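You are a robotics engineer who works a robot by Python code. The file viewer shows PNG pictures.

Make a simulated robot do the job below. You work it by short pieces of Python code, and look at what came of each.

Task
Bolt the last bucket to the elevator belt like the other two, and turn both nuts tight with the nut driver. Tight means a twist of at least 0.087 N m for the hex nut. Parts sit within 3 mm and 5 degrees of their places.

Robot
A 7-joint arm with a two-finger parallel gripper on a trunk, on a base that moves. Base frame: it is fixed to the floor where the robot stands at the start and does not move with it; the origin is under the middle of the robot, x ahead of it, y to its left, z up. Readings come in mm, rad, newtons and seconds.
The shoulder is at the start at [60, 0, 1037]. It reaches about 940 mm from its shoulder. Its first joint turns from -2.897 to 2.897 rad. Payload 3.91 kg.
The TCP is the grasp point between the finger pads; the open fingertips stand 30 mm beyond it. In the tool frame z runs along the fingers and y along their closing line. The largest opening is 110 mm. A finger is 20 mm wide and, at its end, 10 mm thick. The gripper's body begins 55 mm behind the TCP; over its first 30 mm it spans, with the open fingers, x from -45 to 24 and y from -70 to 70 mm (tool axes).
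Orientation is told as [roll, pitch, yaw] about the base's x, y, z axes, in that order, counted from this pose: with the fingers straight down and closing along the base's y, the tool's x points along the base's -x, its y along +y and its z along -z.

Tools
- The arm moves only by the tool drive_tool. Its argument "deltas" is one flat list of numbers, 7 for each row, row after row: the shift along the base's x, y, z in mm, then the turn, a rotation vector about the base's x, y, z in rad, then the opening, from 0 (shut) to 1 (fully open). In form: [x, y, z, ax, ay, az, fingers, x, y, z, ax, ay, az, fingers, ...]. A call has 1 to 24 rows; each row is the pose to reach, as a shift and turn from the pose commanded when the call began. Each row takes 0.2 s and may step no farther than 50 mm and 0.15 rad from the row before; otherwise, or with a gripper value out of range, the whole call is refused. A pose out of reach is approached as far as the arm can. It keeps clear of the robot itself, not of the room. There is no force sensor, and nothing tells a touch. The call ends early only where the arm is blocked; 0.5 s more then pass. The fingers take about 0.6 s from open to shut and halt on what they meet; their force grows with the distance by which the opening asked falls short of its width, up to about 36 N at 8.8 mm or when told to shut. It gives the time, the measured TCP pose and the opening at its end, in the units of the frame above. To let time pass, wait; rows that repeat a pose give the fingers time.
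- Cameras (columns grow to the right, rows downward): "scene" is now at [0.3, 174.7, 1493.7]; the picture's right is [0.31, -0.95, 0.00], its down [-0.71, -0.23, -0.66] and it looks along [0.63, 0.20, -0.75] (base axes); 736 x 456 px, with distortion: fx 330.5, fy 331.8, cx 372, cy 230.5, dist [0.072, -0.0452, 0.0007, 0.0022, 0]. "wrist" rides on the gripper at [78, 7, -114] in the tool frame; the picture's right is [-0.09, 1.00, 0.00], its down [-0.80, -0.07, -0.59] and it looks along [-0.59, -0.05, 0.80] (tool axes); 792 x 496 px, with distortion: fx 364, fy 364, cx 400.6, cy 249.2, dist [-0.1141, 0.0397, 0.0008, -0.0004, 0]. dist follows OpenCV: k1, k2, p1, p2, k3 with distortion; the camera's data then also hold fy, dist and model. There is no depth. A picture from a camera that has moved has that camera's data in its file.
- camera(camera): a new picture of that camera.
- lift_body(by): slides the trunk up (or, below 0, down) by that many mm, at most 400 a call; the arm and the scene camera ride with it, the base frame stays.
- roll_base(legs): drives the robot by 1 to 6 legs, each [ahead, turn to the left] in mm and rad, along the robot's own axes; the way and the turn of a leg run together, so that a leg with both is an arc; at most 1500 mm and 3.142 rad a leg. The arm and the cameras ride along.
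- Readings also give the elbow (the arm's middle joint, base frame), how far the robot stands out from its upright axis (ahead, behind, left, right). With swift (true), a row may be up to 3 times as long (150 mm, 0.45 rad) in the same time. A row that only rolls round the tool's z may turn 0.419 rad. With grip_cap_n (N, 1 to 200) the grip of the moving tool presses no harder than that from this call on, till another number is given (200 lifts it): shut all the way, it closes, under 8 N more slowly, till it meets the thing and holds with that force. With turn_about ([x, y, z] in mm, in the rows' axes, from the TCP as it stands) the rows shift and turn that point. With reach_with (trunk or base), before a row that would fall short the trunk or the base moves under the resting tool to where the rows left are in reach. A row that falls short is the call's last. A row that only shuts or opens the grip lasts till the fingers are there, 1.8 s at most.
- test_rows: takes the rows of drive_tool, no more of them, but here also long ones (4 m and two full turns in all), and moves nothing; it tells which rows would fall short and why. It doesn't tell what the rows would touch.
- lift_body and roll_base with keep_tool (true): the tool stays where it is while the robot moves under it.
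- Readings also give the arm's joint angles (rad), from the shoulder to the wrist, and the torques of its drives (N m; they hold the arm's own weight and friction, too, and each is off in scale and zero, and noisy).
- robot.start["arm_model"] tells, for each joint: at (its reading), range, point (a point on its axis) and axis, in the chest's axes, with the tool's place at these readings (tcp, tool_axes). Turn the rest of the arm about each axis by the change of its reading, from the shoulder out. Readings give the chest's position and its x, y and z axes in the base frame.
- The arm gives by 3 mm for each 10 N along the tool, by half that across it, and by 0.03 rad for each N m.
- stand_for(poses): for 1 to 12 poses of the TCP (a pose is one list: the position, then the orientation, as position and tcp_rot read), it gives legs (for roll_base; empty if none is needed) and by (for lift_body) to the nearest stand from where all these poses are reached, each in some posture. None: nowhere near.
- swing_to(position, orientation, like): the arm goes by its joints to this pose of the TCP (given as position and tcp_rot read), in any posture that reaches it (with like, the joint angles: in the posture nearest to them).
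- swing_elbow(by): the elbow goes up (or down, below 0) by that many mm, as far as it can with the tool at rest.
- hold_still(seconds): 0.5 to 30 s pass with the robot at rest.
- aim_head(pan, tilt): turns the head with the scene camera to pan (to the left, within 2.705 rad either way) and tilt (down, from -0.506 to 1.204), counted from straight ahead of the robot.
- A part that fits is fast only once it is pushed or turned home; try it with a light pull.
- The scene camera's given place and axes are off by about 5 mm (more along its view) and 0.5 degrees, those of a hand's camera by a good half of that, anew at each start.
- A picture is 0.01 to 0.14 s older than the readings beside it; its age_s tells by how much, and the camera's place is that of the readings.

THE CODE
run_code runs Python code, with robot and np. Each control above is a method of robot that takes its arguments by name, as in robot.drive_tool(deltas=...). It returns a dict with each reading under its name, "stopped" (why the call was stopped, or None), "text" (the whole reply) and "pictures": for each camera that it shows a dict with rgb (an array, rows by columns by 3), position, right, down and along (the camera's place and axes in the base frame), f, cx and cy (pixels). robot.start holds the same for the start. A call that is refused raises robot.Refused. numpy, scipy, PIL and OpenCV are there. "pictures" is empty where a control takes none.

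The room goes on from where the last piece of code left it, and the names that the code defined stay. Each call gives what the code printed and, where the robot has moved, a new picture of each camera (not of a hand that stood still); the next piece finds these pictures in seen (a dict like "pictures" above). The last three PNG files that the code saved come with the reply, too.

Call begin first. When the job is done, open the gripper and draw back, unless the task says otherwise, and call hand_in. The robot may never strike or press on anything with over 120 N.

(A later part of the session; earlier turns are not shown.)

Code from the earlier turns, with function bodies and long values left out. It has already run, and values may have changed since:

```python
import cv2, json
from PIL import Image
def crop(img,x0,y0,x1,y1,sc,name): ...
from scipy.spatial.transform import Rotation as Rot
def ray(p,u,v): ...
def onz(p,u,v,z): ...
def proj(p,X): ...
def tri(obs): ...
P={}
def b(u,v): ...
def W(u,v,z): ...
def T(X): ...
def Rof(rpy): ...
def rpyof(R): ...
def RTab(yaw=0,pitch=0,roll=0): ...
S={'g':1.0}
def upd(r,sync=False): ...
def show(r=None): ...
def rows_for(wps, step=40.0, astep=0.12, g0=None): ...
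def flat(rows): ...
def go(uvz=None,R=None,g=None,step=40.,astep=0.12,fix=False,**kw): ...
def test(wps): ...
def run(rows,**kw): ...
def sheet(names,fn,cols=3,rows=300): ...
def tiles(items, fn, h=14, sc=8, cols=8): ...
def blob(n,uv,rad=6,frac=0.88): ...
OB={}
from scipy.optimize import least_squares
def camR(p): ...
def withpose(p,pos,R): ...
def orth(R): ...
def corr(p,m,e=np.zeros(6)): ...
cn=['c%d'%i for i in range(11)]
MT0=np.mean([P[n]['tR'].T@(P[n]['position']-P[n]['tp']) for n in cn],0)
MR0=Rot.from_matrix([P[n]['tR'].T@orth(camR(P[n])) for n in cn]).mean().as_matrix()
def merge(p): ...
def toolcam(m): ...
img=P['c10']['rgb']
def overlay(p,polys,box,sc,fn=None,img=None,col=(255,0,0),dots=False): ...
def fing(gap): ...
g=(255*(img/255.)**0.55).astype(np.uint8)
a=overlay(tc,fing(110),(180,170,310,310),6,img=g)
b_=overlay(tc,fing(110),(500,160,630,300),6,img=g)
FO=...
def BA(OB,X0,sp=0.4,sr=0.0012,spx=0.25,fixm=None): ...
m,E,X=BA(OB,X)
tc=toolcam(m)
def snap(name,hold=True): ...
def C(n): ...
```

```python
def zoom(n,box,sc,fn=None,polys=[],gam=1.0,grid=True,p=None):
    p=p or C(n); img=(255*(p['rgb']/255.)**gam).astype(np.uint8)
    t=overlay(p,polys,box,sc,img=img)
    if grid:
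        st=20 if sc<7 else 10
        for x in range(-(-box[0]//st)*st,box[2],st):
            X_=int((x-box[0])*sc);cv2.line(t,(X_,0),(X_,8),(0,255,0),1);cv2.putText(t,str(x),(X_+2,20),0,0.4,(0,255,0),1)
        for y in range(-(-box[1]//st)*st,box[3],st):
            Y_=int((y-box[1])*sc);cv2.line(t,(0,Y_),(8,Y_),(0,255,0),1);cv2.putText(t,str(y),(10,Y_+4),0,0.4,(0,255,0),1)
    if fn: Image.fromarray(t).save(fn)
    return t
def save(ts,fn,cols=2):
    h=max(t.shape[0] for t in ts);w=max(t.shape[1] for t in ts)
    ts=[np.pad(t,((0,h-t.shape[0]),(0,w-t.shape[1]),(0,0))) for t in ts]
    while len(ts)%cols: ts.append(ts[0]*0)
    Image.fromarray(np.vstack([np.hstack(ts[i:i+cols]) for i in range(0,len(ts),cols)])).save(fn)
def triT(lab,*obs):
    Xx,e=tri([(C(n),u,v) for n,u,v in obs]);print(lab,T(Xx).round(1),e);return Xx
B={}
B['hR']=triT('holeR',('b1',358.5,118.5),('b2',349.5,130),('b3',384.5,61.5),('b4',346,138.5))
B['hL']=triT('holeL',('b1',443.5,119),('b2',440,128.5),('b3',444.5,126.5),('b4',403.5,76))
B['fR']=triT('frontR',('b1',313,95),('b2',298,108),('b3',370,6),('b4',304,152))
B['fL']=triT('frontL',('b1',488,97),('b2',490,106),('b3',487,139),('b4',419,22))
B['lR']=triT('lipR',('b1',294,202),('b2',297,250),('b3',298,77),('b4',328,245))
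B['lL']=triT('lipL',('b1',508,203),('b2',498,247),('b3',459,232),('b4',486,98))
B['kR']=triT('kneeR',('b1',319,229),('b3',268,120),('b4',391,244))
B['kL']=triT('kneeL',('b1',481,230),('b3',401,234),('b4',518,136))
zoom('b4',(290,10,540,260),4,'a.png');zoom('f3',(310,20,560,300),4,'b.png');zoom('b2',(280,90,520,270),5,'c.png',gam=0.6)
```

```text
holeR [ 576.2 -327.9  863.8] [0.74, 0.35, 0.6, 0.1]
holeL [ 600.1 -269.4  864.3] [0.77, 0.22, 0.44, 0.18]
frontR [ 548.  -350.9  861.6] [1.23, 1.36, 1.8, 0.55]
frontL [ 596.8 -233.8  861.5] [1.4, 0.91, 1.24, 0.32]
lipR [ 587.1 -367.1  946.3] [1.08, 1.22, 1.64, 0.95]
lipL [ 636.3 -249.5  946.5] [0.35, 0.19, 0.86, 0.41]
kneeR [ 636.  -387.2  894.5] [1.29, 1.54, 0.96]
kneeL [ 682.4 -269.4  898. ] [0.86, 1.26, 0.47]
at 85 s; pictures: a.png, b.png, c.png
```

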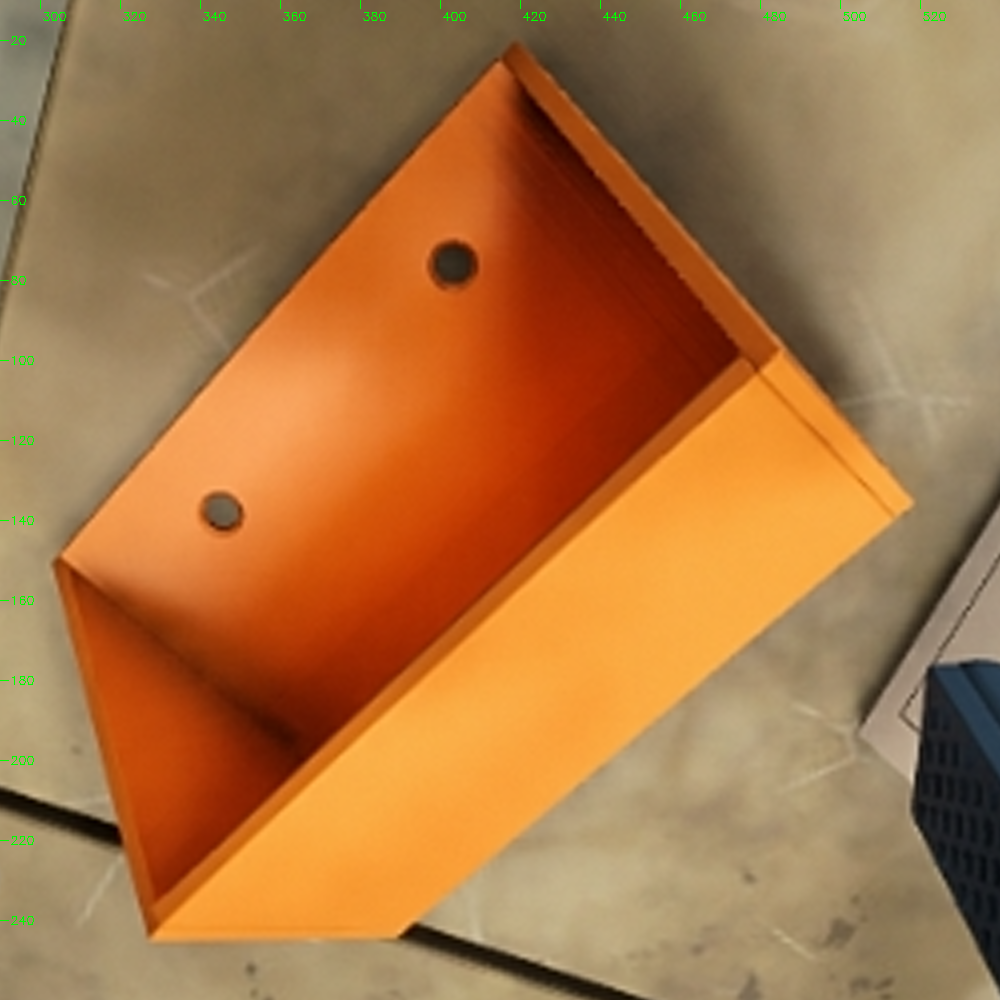

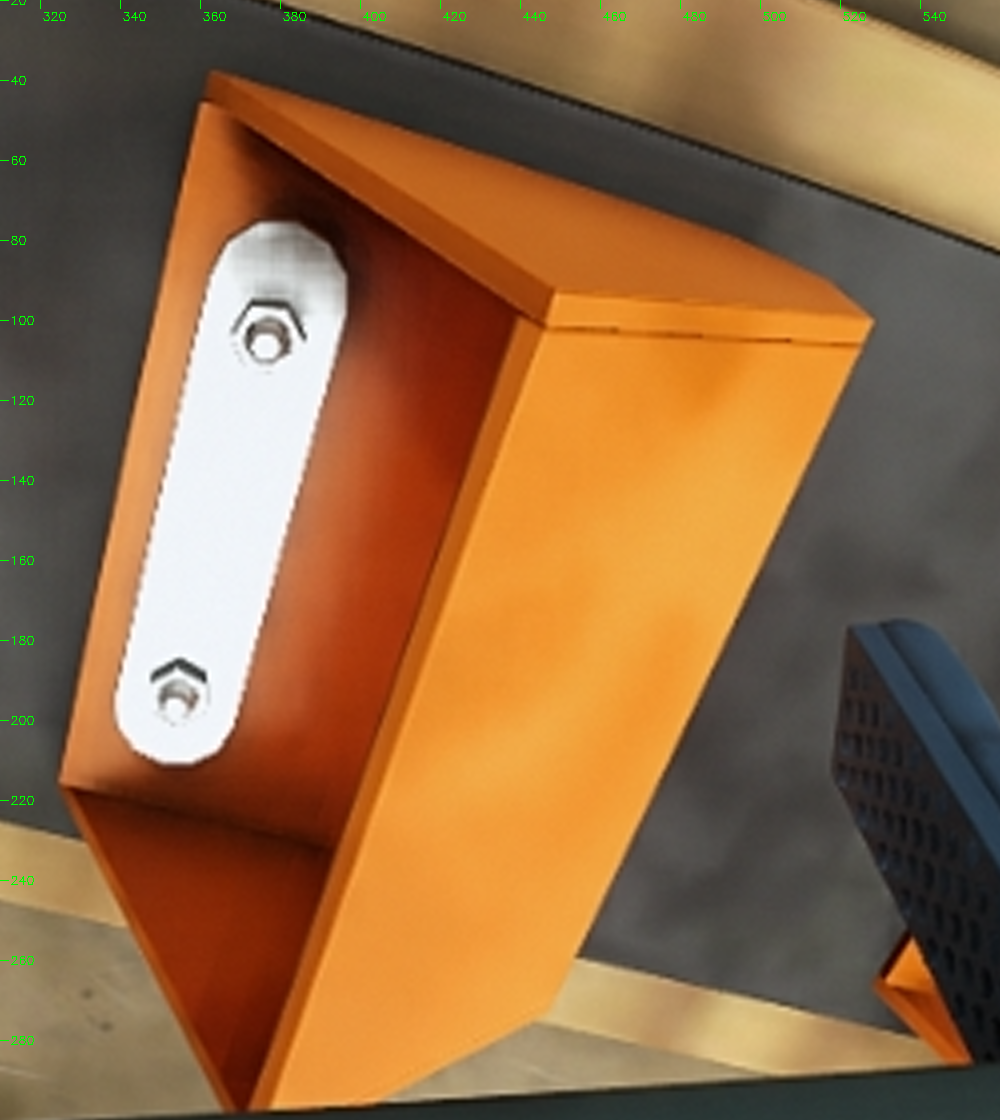

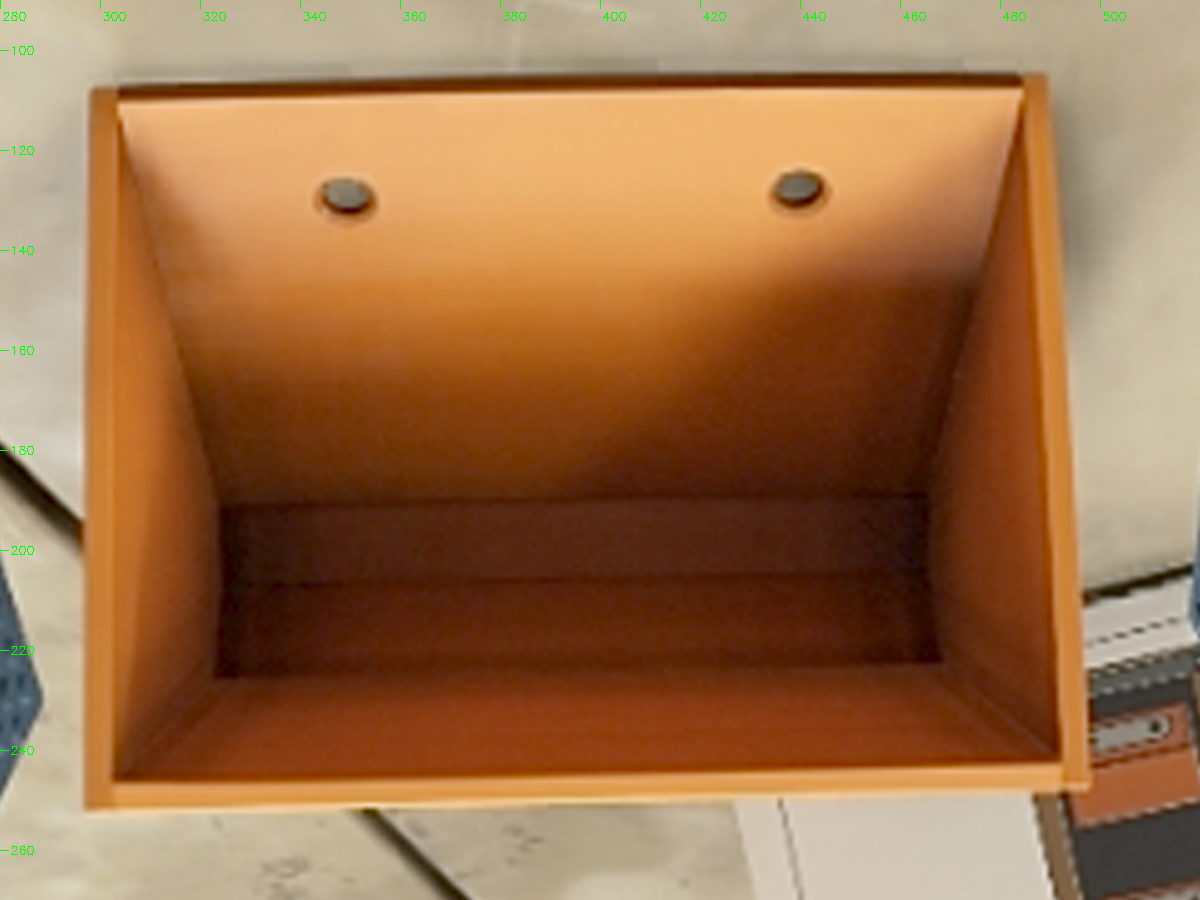

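```python
byaw=-0.393; BO=np.array([588.15,-298.65,861.])
def BK(a,b,z,O=None,yaw=None):
    O=BO if O is None else O; yaw=byaw if yaw is None else yaw
    return np.array(O)+Rot.from_euler('z',yaw).apply([a,b,z])
Rg=RTab(yaw=byaw,pitch=-0.45)
gp=BK(20,-61.75,44); zt=T(Rg[:,2])
go((570,-330,1030),Rg,g=0.3)
go(gp-70*zt,Rg,fix=True);show()
snap('g1')
def toolpts(pos,R,pts): return np.array(pts)@R.T+pos
def bucket_polys(O=None,yaw=None):
    f=lambda *a: W(*BK(*a,O=O,yaw=yaw))
    pl=[np.array([f(-17.3,s*63.6,0),f(25.5,s*63.6,85.5),f(76,s*63.6,35)]) for s in (1,-1)]
    pl+=[np.array([f(25.5,63.6,85.5),f(25.5,-63.6,85.5)]),np.array([f(-17.3,63.6,0),f(-17.3,-63.6,0)])]
    for s in (1,-1): pl.append(np.array([f(4.2*np.cos(t),s*31.6+4.2*np.sin(t),3) for t in np.linspace(0,2*np.pi,25)]))
    return pl
zoom('g1',(300,40,660,310),4,'a.png',polys=bucket_polys())
```

```text
T [ 556.  -352.9  966.7] rpyT [ 0.003 -0.448 -0.393] gap 33.1 stop None t 88.0
  q [0.689, 0.297, -0.18, 2.035, 0.571, 0.469, -0.929] tq [0.38, -9.93, -0.86, -7.13, 0.27, -0.18, -0.06] elbowT [ 299. -100. 1365.] chest [117.3, 58.0, 1012.6]
at 89 s; pictures: scene, wrist, a.png
```

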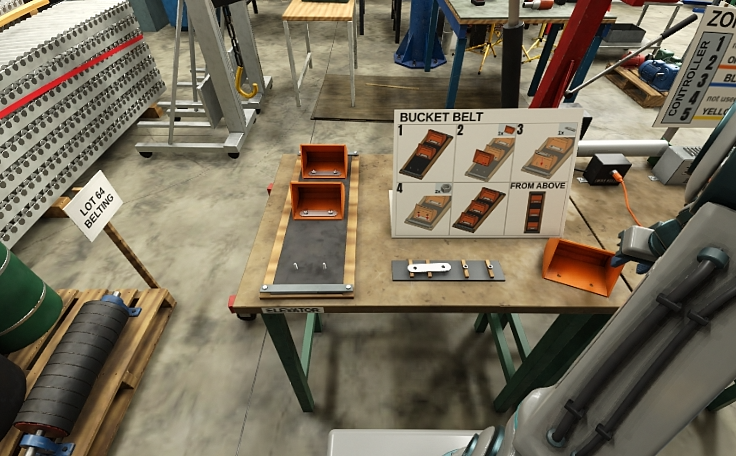

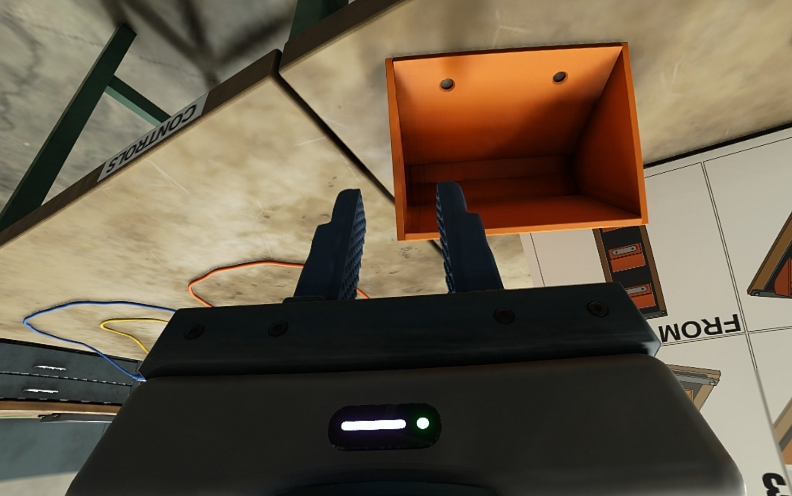

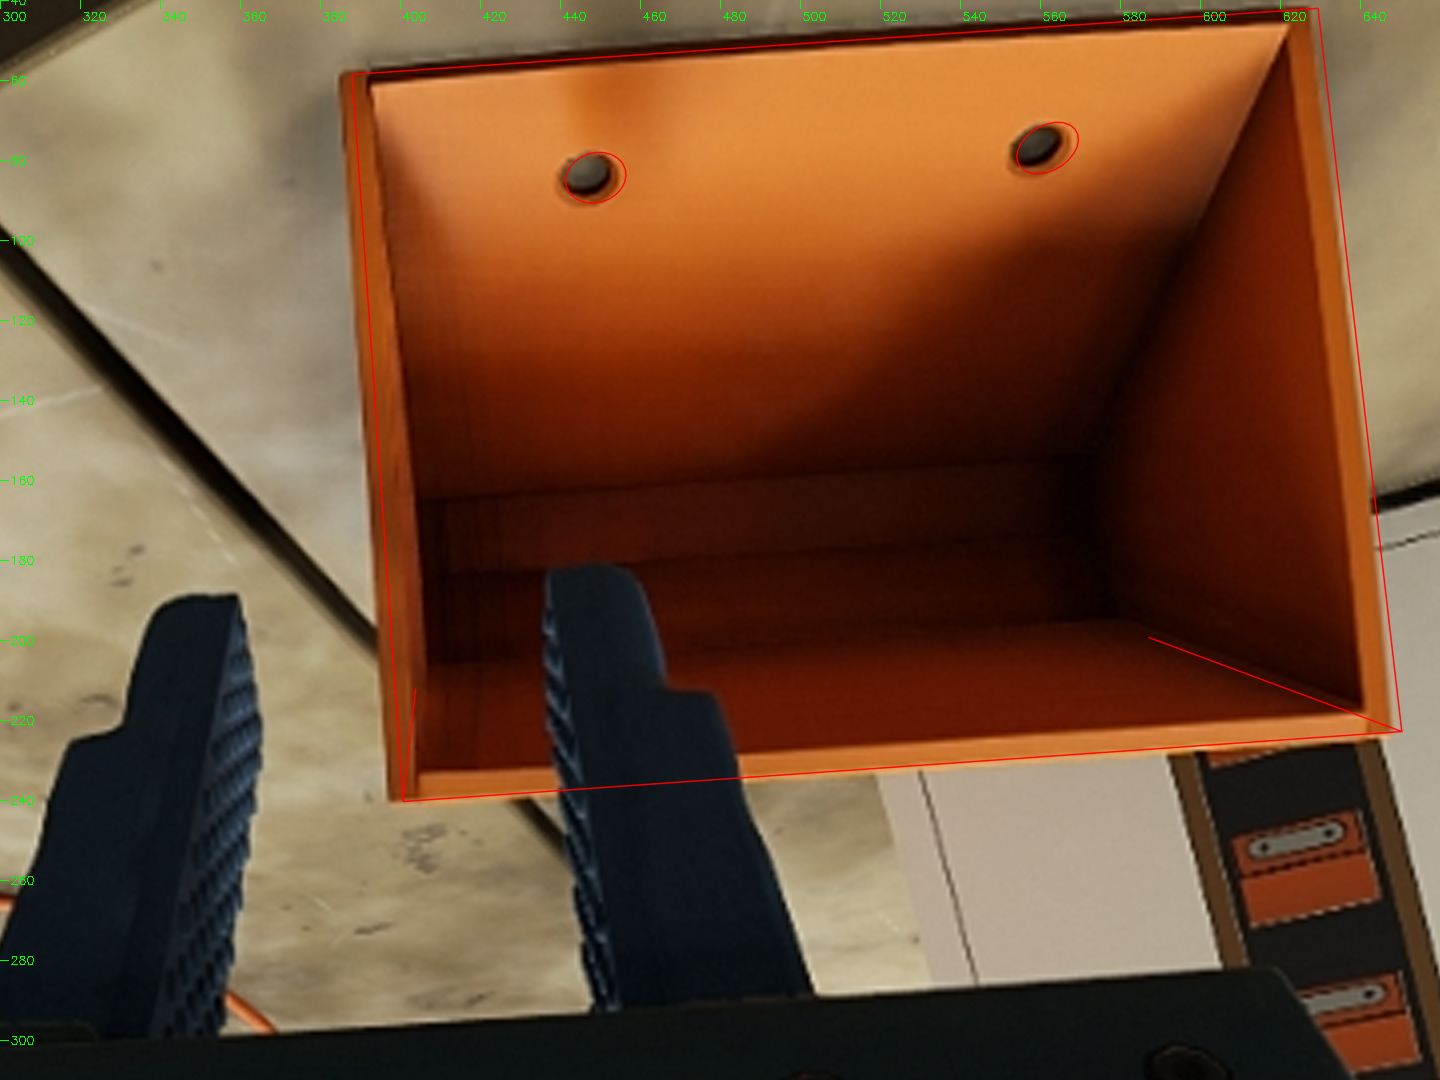

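```python
def onplane(p,u,v,n,d):
    o,dd=ray(p,u,v);n=np.array(n,float);return o+dd*(d-o@n)/(dd@n)
for uv in [(456,182),(466,212),(478,214),(485,240),(503,289)]:
    print(onplane(tc,*uv,[1,0,0],10)-[0,16.5,0])
for uv in [(283,300),(296,296)]: print('carrier',onplane(tc,*uv,[1,0,0],12)+[0,16.5,0])
gp=BK(20,-62.4,44)
go(gp-25*zt,step=20);go(gp,step=10);snap('g2');show()
go(g=0.0,grip_cap_n=200);snap('g3');show()
go(gp+[0,0,30],step=8);snap('g4');show()
sheet(['g2','g3','g4'],'a.png',2)
```

```text
[10.     9.005 28.253]
[10.    9.65  2.52]
[10.    13.849  0.474]
[ 10.     13.349 -16.389]
[ 10.     14.055 -40.633]
carrier [ 12.    -15.923 -41.554]
carrier [ 12.    -12.347 -40.177]
T [ 582.7 -365.4  903.4] rpyT [ 0.003 -0.448 -0.393] gap 33.1 stop None t 91.0
  q [0.754, 0.463, -0.079, 1.993, 0.684, 0.346, -1.035] tq [-0.13, -12.2, -0.94, -6.56, 0.17, -0.06, -0.05] elbowT [ 338. -143. 1336.] chest [117.2, 58.1, 1012.6]
T [ 582.8 -365.4  903.3] rpyT [ 0.001 -0.448 -0.393] gap 3.8 stop None t 92.1
  q [0.754, 0.463, -0.079, 1.993, 0.684, 0.346, -1.035] tq [-0.28, -12.1, -1.29, -6.03, 0.14, -0.13, -0.03] elbowT [ 338. -143. 1336.] chest [117.2, 58.1, 1012.6]
T [ 583.8 -365.4  932.4] rpyT [-0.003 -0.446 -0.39 ] gap 3.8 stop None t 93.8
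  q [0.7, 0.412, -0.141, 1.972, 0.618, 0.417, -0.955] tq [0.02, -11.79, -0.99, -7.58, 0.25, -0.16, 0.01] elbowT [ 333. -124. 1348.] chest [117.3, 58.1, 1012.6]
at 94 s; pictures: scene, wrist, a.png
```

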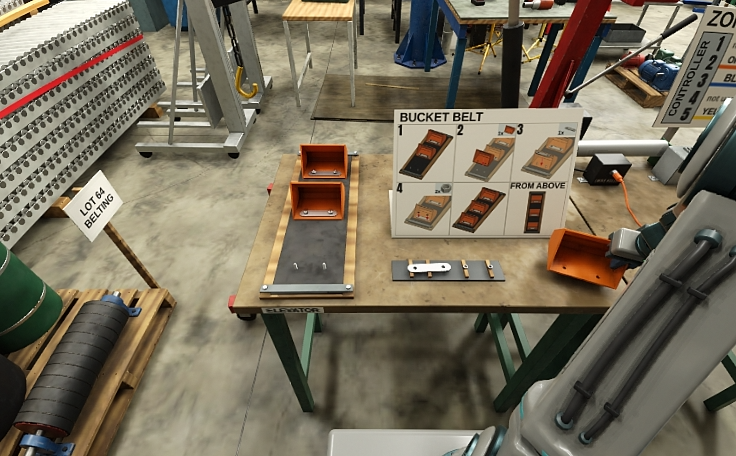

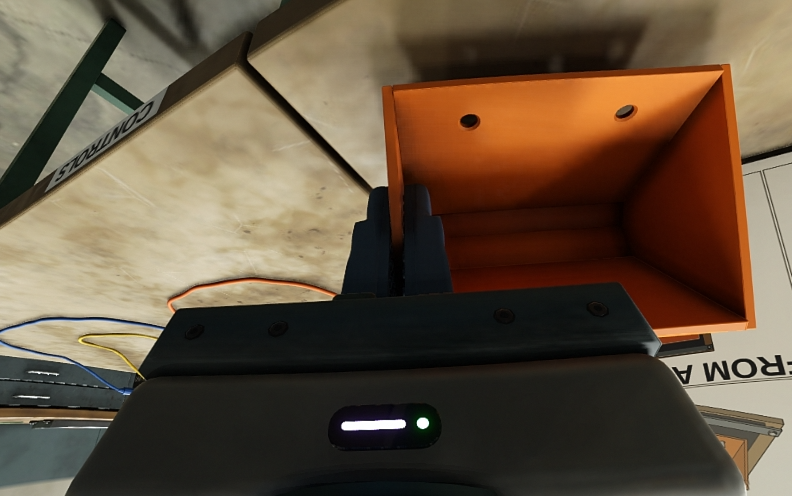

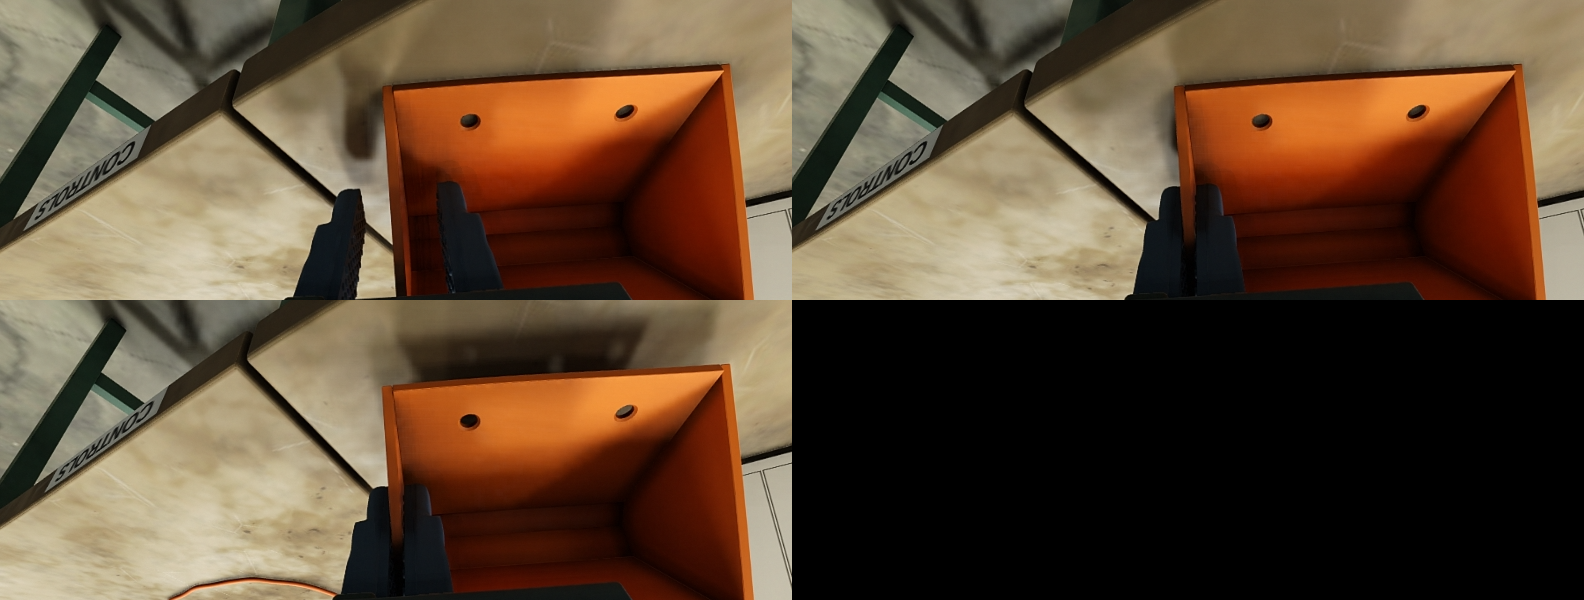

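```python
SM=T((X['sL']+X['sR'])/2); d=T(X['sL']-X['sR']); syaw=np.arctan2(-d[0],d[1]); print(SM,syaw,np.linalg.norm(d))
go(gp+[-10,0,80],step=20)
Rp=RTab(yaw=syaw,pitch=-0.45)
hov=BK(20,-62.4,44,O=[SM[0],SM[1],SM[2]+28],yaw=syaw)
go([hov[0]-15,hov[1],990],Rp,step=30)
go(hov,step=15);snap('h1');show()
p=withpose(P['g4'],tc['position'],camR(tc))
save([zoom('g4',(455,106,485,136),16,p=p,grid=False),zoom('g4',(611,97,641,127),16,p=p,grid=False),zoom('c8',(370,175,400,205),16,grid=False,polys=[np.array([X['sR'],X['sR']-[0,0,15]]),[X['sR']-[0,0,20]]]),zoom('c7',(328,180,358,210),16,grid=False,polys=[np.array([X['sR'],X['sR']-[0,0,15]]),[X['sR']-[0,0,20]]])],'a.png')
```

```text
[605.423 286.564 894.71 ] 0.0027936265999427886 63.07764963413382
T [627.6 222.3 965. ] rpyT [ 0.002 -0.449  0.003] gap 3.8 stop None t 100.5
  q [-0.405, 0.272, 0.185, 2.082, -0.639, 0.489, 1.094] tq [-0.09, -10.15, -0.44, -7.85, -0.16, -0.12, 0.02] elbowT [ 314.   58. 1370.] chest [117.2, 58.3, 1012.6]
at 100 s; pictures: scene, wrist, a.png
```

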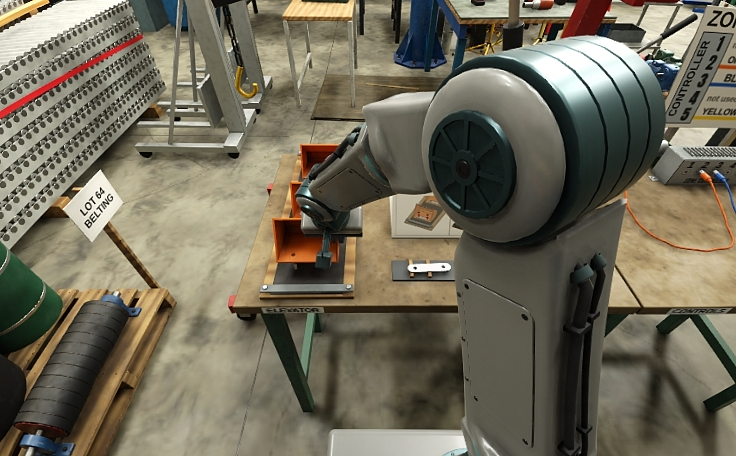

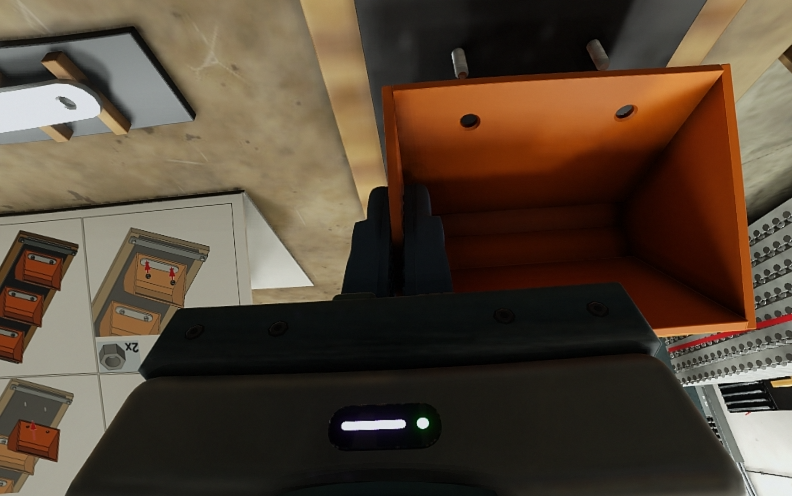

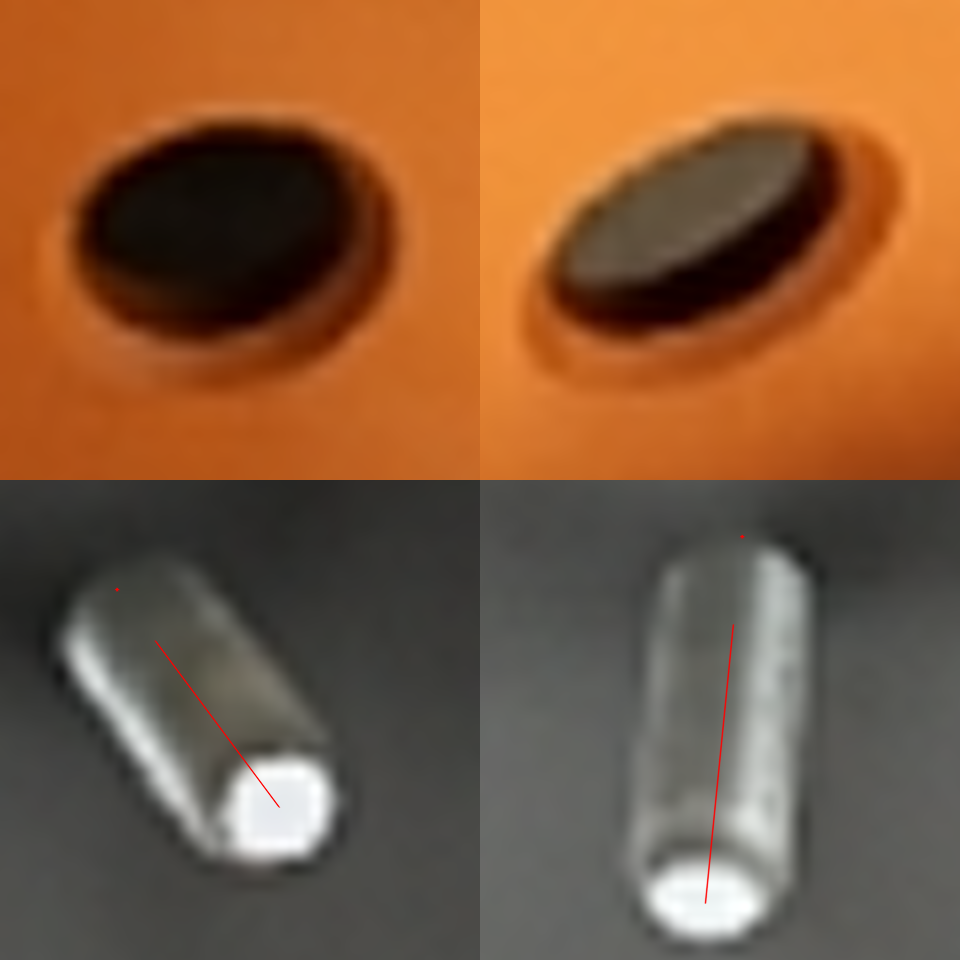

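```python
def circ(c,r,n=33): return np.array([np.array(c)+r*np.array([np.cos(t),np.sin(t),0]) for t in np.linspace(0,2*np.pi,n)])
def pair(p,uvR,uvL,L=63.1):
    from scipy.optimize import brentq
    z=brentq(lambda z:np.linalg.norm(onz(p,*uvR,z)-onz(p,*uvL,z))-L,700,p['position'][2]-30)
    return onz(p,*uvR,z),onz(p,*uvL,z)
HR,HL=(469.1,121.75),(625.5,112.8)
for n in ['g3','h1']:
    a,b_=pair(C(n),HR,HL);print(n,T(a),T(b_),T((a+b_)/2))
def studpolys(): return [circ(X[k],2.35) for k in ('sR','sL')]+[circ(X[k]-[0,0,17],3.17) for k in ('sR','sL')]
save([zoom('h1',(440,40,485,90),16,polys=studpolys()),zoom('h1',(578,32,623,82),16,polys=studpolys())],'a.png')
print(proj(C('h1'),[X['sR'],X['sL']]))
```

```text
g3 [ 575.574 -328.569  863.381] [ 600.024 -270.399  863.381] [ 587.799 -299.484  863.381]
h1 [605.895 253.278 924.662] [605.989 316.378 924.662] [605.942 284.828 924.662]
[[463.624  73.196]
 [605.765  64.497]]
at 100 s; pictures: a.png
```

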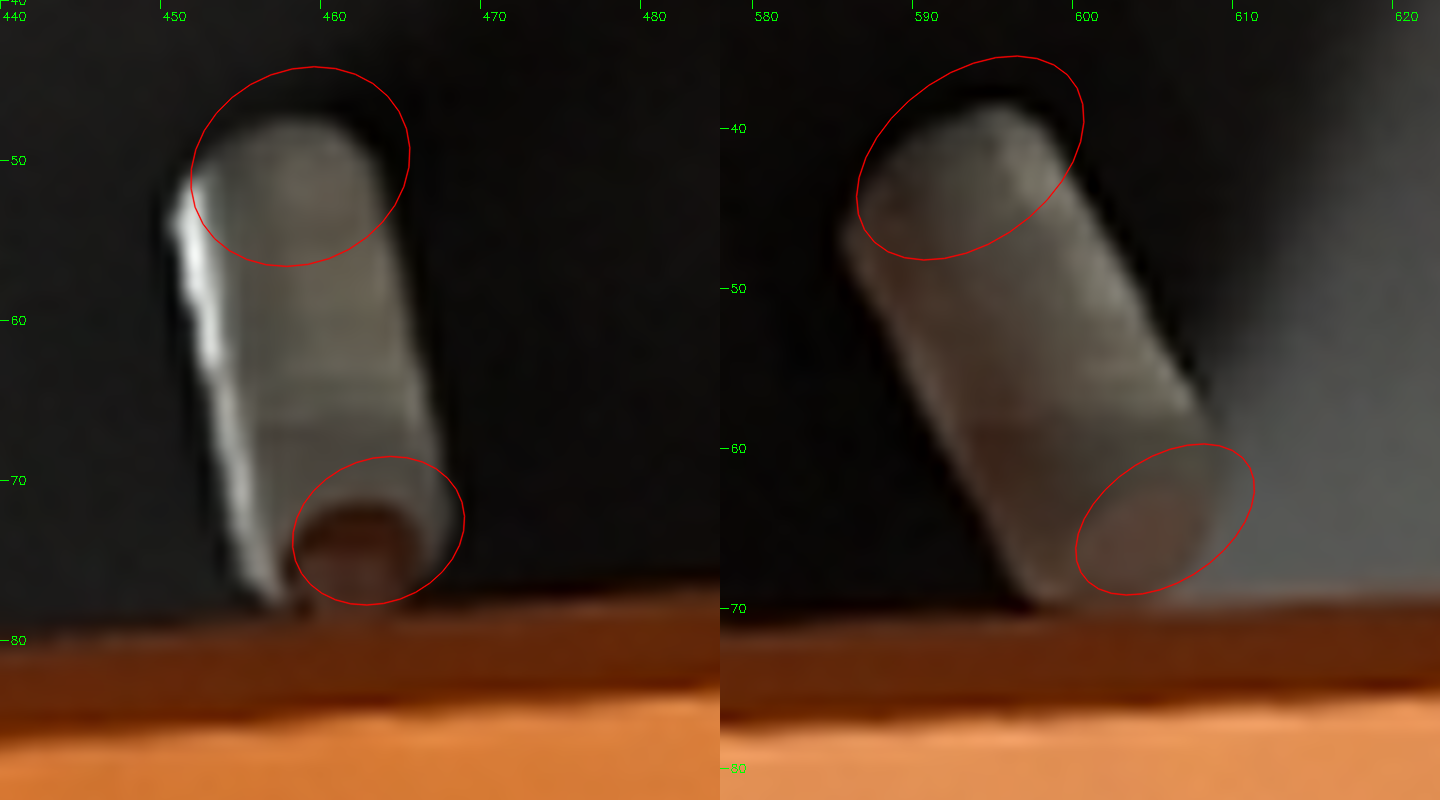

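```python
p=C('h1')
a,b_=pair(p,(462.2,74.6),(604.4,65.75));h1,h2=pair(p,HR,HL)
print(T(a),T(b_),T(a-h1),T(b_-h2))
off=T((a+b_-h1-h2)/2)
cur=T(S['cp'])
go(cur+[off[0],off[1],0]);snap('h2');show()
save([zoom('h2',(436,40,481,90),16,polys=studpolys()),zoom('h2',(574,32,619,82),16,polys=studpolys())],'a.png')
print(proj(C('h2'),[X['sR'],X['sL']]))
```

```text
[605.905 254.378 895.089] [605.652 317.477 895.089] [  0.01    1.1   -29.573] [ -0.338   1.1   -29.573]
T [626.4 224.  964.2] rpyT [ 0.002 -0.449  0.003] gap 3.8 stop None t 101.6
  q [-0.408, 0.272, 0.185, 2.082, -0.641, 0.49, 1.098] tq [0.21, -10.02, -0.47, -7.74, -0.16, -0.14, 0.0] elbowT [ 315.   65. 1368.] chest [117.2, 58.3, 1012.6]
[[459.858  75.126]
 [601.951  66.401]]
at 102 s; pictures: scene, wrist, a.png
```

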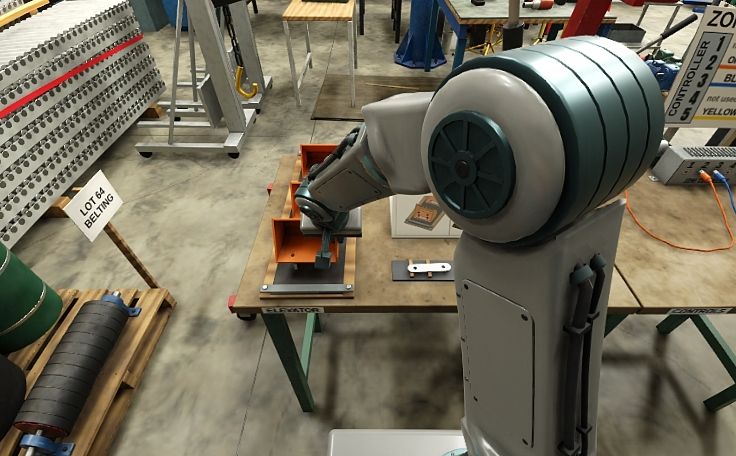

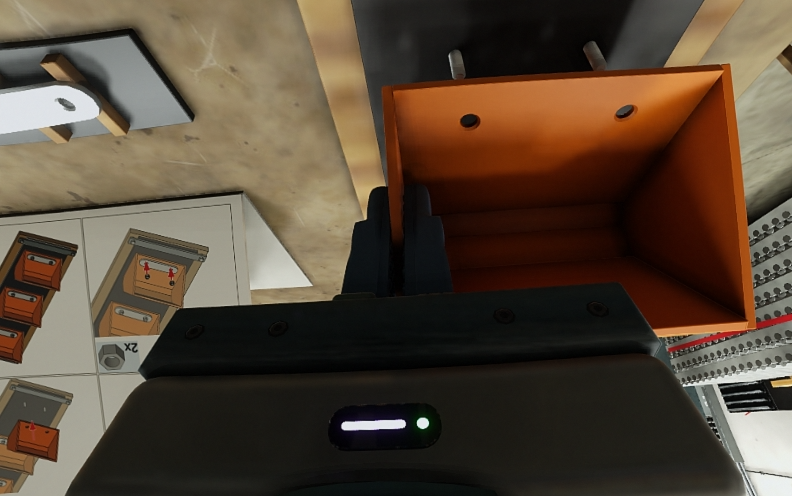

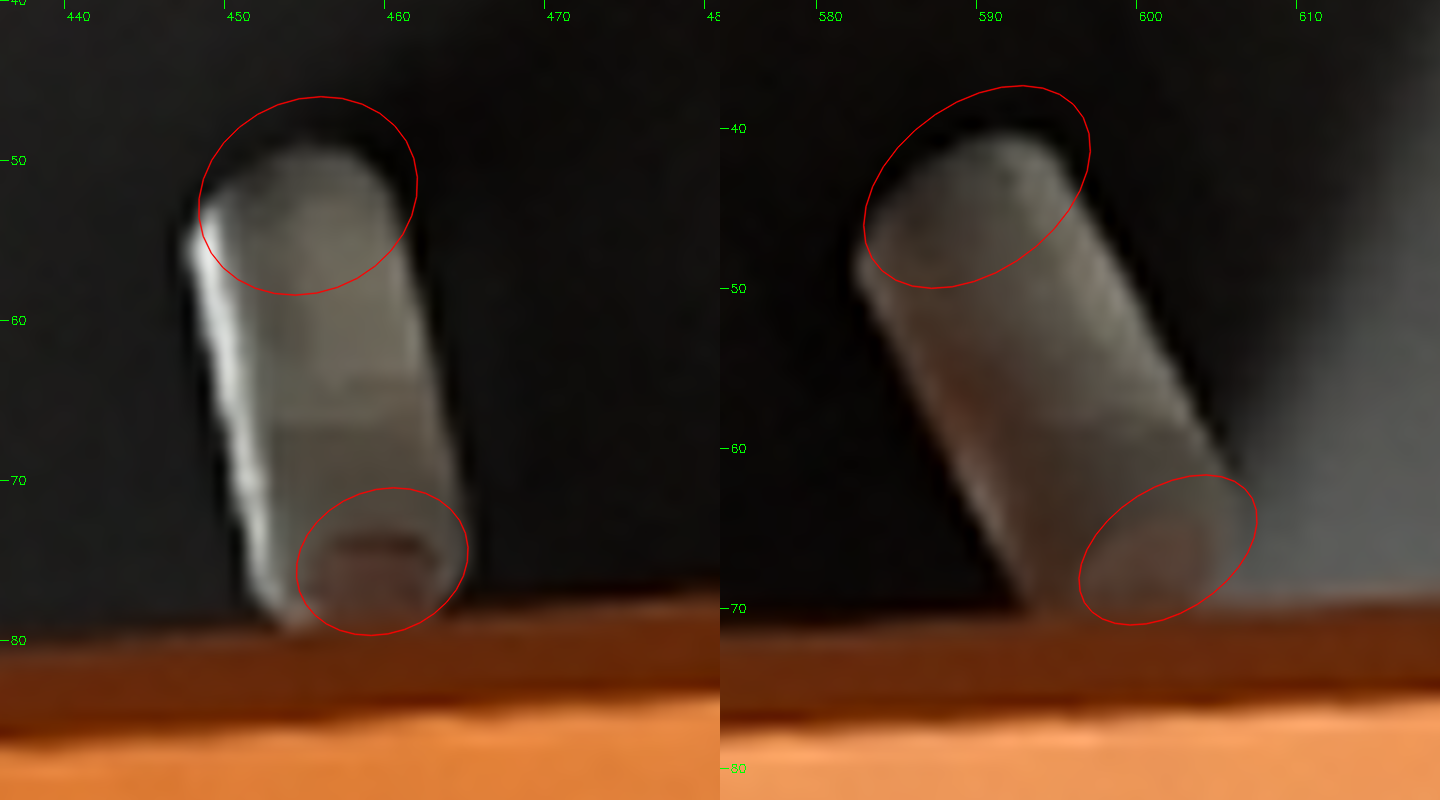

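```python
p=C('h2')
a,b_=pair(p,(459.3,76.5),(601.3,67.7));h1,h2=pair(p,HR,HL)
off=T((a+b_-h1-h2)/2);print(off)
cur=T(S['cp'])+[off[0],off[1],0]
go(cur+[0,0,off[2]+6],step=6);snap('h3');show()
go(cur+[0,0,off[2]],step=2);snap('h4');show()
save([zoom(n,bx,12,grid=False) for n in ('h3','h4') for bx in [(449,102,489,142),(605,93,645,133)]],'a.png')
```

```text
[  0.451  -0.218 -29.183]
T [625.5 223.  943.2] rpyT [ 0.002 -0.449  0.003] gap 3.8 stop None t 103.3
  q [-0.443, 0.309, 0.147, 2.105, -0.705, 0.438, 1.173] tq [-0.17, -10.35, -0.31, -7.52, -0.2, -0.13, -0.02] elbowT [ 323.   68. 1363.] chest [117.2, 58.3, 1012.6]
T [626.4 223.9 936.2] rpyT [ 0.002 -0.449  0.003] gap 3.8 stop None t 104.6
  q [-0.454, 0.321, 0.134, 2.11, -0.726, 0.422, 1.194] tq [0.14, -10.54, -0.45, -7.32, -0.15, -0.09, -0.01] elbowT [ 325.   72. 1361.] chest [117.2, 58.3, 1012.6]
at 105 s; pictures: scene, wrist, a.png
```

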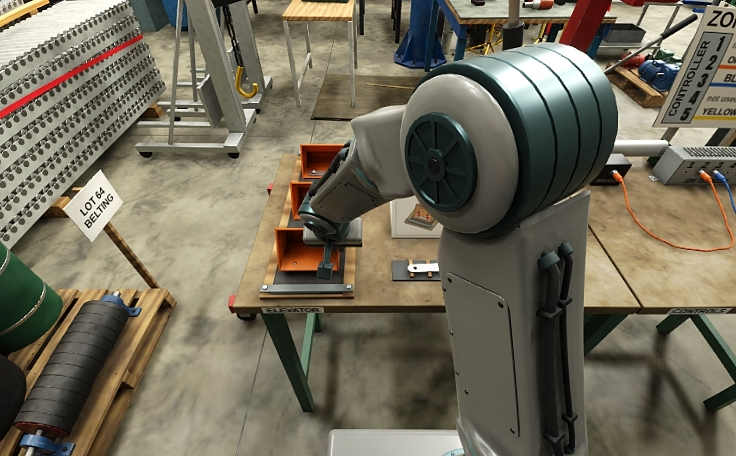

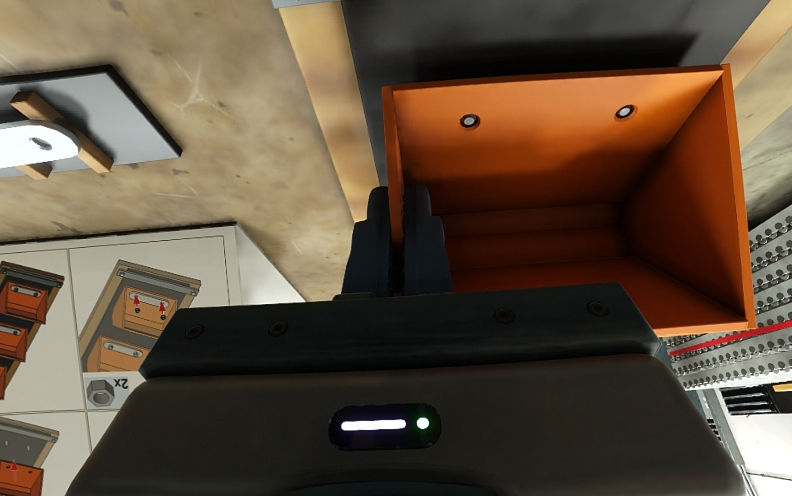

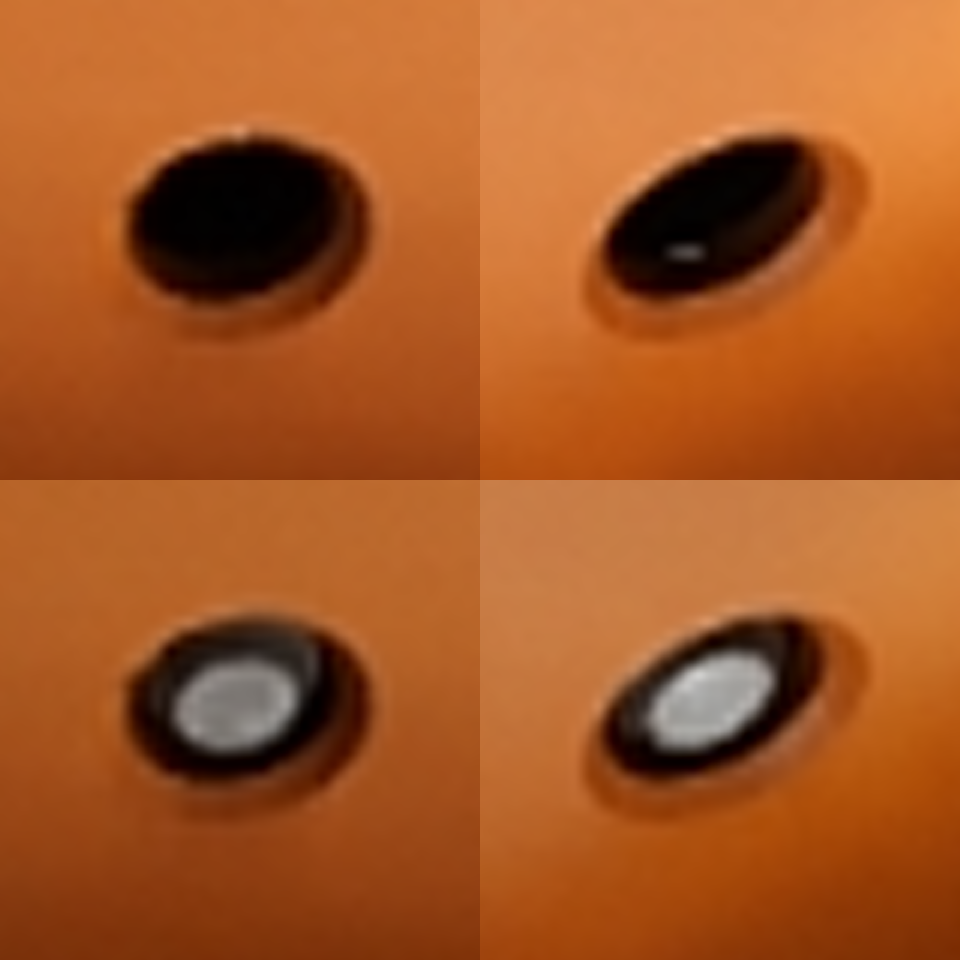

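```python
cur=T(S['cp'])
go(cur+[0,0,-12],step=3);snap('h5');show()
go(cur+[0,0,-15],step=1.5);snap('h6');show()
go(cur+[0,0,-16.5],step=1.5);snap('h7');show()
save([zoom(n,bx,8,grid=False) for n in ('h5','h6','h7') for bx in [(449,102,499,152),(605,93,655,143)]],'a.png')
```

```text
T [627.3 222.4 924.3] rpyT [ 0.002 -0.449  0.003] gap 3.8 stop None t 106.2
  q [-0.476, 0.346, 0.106, 2.119, -0.763, 0.394, 1.236] tq [0.32, -11.1, -0.4, -7.29, -0.14, -0.1, 0.01] elbowT [ 336.   81. 1356.] chest [117.2, 58.3, 1012.6]
T [627.3 224.7 921.6] rpyT [ 0.001 -0.45   0.003] gap 3.8 stop None t 107.4
  q [-0.483, 0.349, 0.099, 2.119, -0.771, 0.389, 1.246] tq [0.02, -10.74, -0.28, -6.93, -0.09, -0.1, -0.04] elbowT [ 337.   80. 1359.] chest [117.2, 58.3, 1012.6]
T [627.  224.  921.5] rpyT [ 0.002 -0.45   0.003] gap 3.8 stop None t 108.4
  q [-0.485, 0.349, 0.099, 2.121, -0.773, 0.387, 1.25] tq [0.23, -8.54, -0.28, -4.34, 0.15, 0.05, -0.03] elbowT [ 337.   83. 1354.] chest [117.0, 58.1, 1012.6]
at 108 s; pictures: scene, wrist, a.png
```

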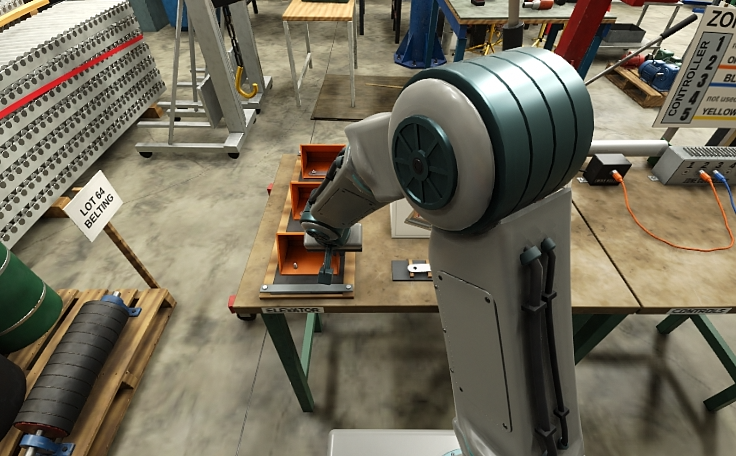

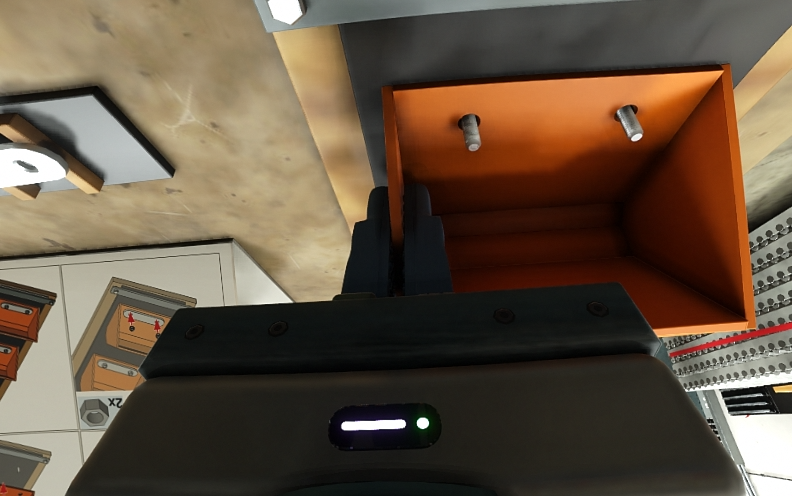

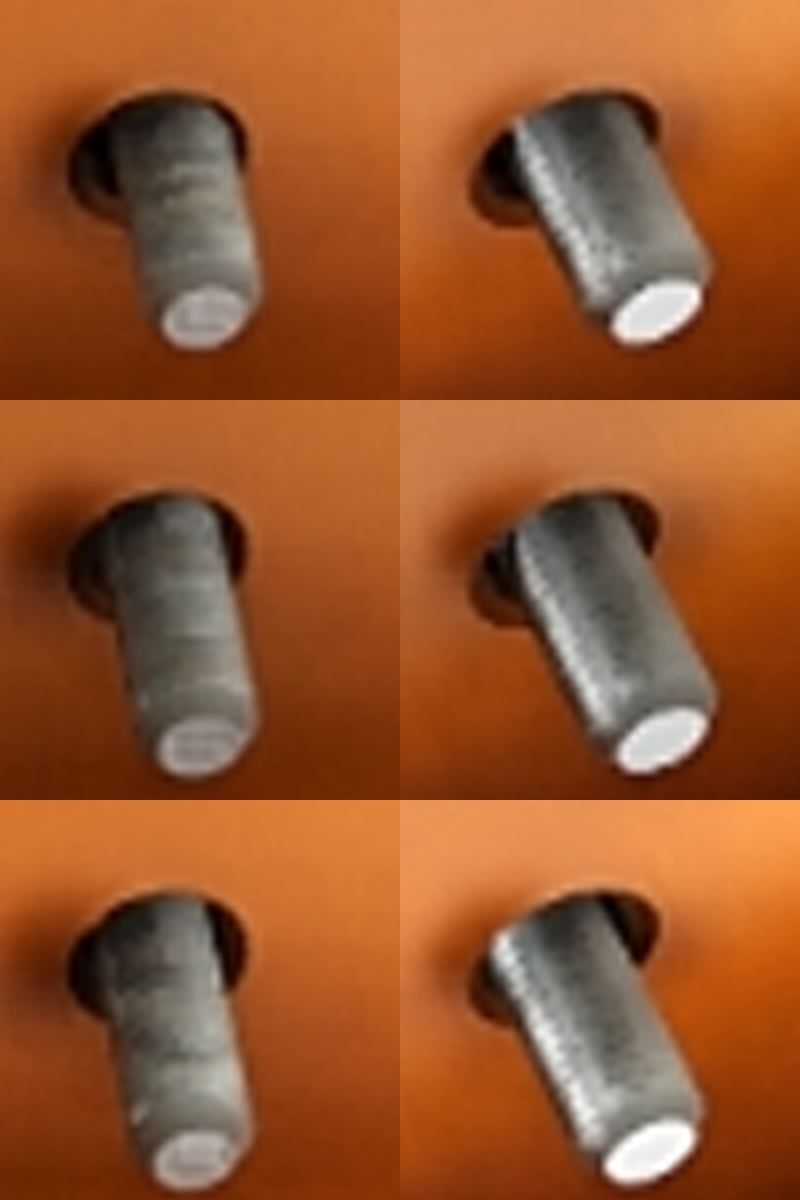

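```python
cur=T(S['cp'])+[0,0,0.7]
go(cur);go(g=0.2)
zt=T(S['cR'][:,2])
go(cur-75*zt,step=15)
go((600,286,1000),RTab());snap('k1');show()
N={}
N['tR']=triT('strip holeR',('r1',346.5,167),('r2',545,167),('r3',447,191),('r4',426,206),('r5',449.5,148.5))
N['tL']=triT('strip holeL',('r1',454,153),('r2',660,155),('r4',506.5,252),('r5',543,56))
N['n1']=triT('nut1',('r1',266.5,177),('r2',454,176),('r3',369,199.5),('r4',354,163),('r5',387,206))
N['n2']=triT('nut2',('r1',184,186),('r2',353,185),('r4',264,107),('r5',330.5,258))
it=[(n,proj(C(n),N[k])[0],n+k) for k in N for n in ['r1','r2','r3','r4','r5']]
tiles(it,'a.png',h=15,sc=10,cols=5)
```

```text
T [599.8 285.  998.2] rpyT [0.003 0.006 0.004] gap 21.7 stop None t 112.6
  q [-0.346, 0.407, 0.335, 1.714, -0.145, 1.047, 0.726] tq [-0.09, -11.78, 0.42, -7.54, 0.0, 0.09, -0.03] elbowT [ 358.   72. 1347.] chest [117.1, 58.3, 1012.6]
strip holeR [612.6 -13.8 876. ] [0.48, 0.43, 0.48, 0.42, 0.79]
strip holeL [608.8  49.5 877.1] [0.42, 0.28, 0.29, 0.41]
nut1 [613.3 -63.1 877.2] [0.6, 0.26, 0.17, 0.3, 0.83]
nut2 [ 613.5 -117.6  877.6] [0.63, 0.33, 0.65, 0.91]
at 113 s; pictures: scene, wrist, a.png
```

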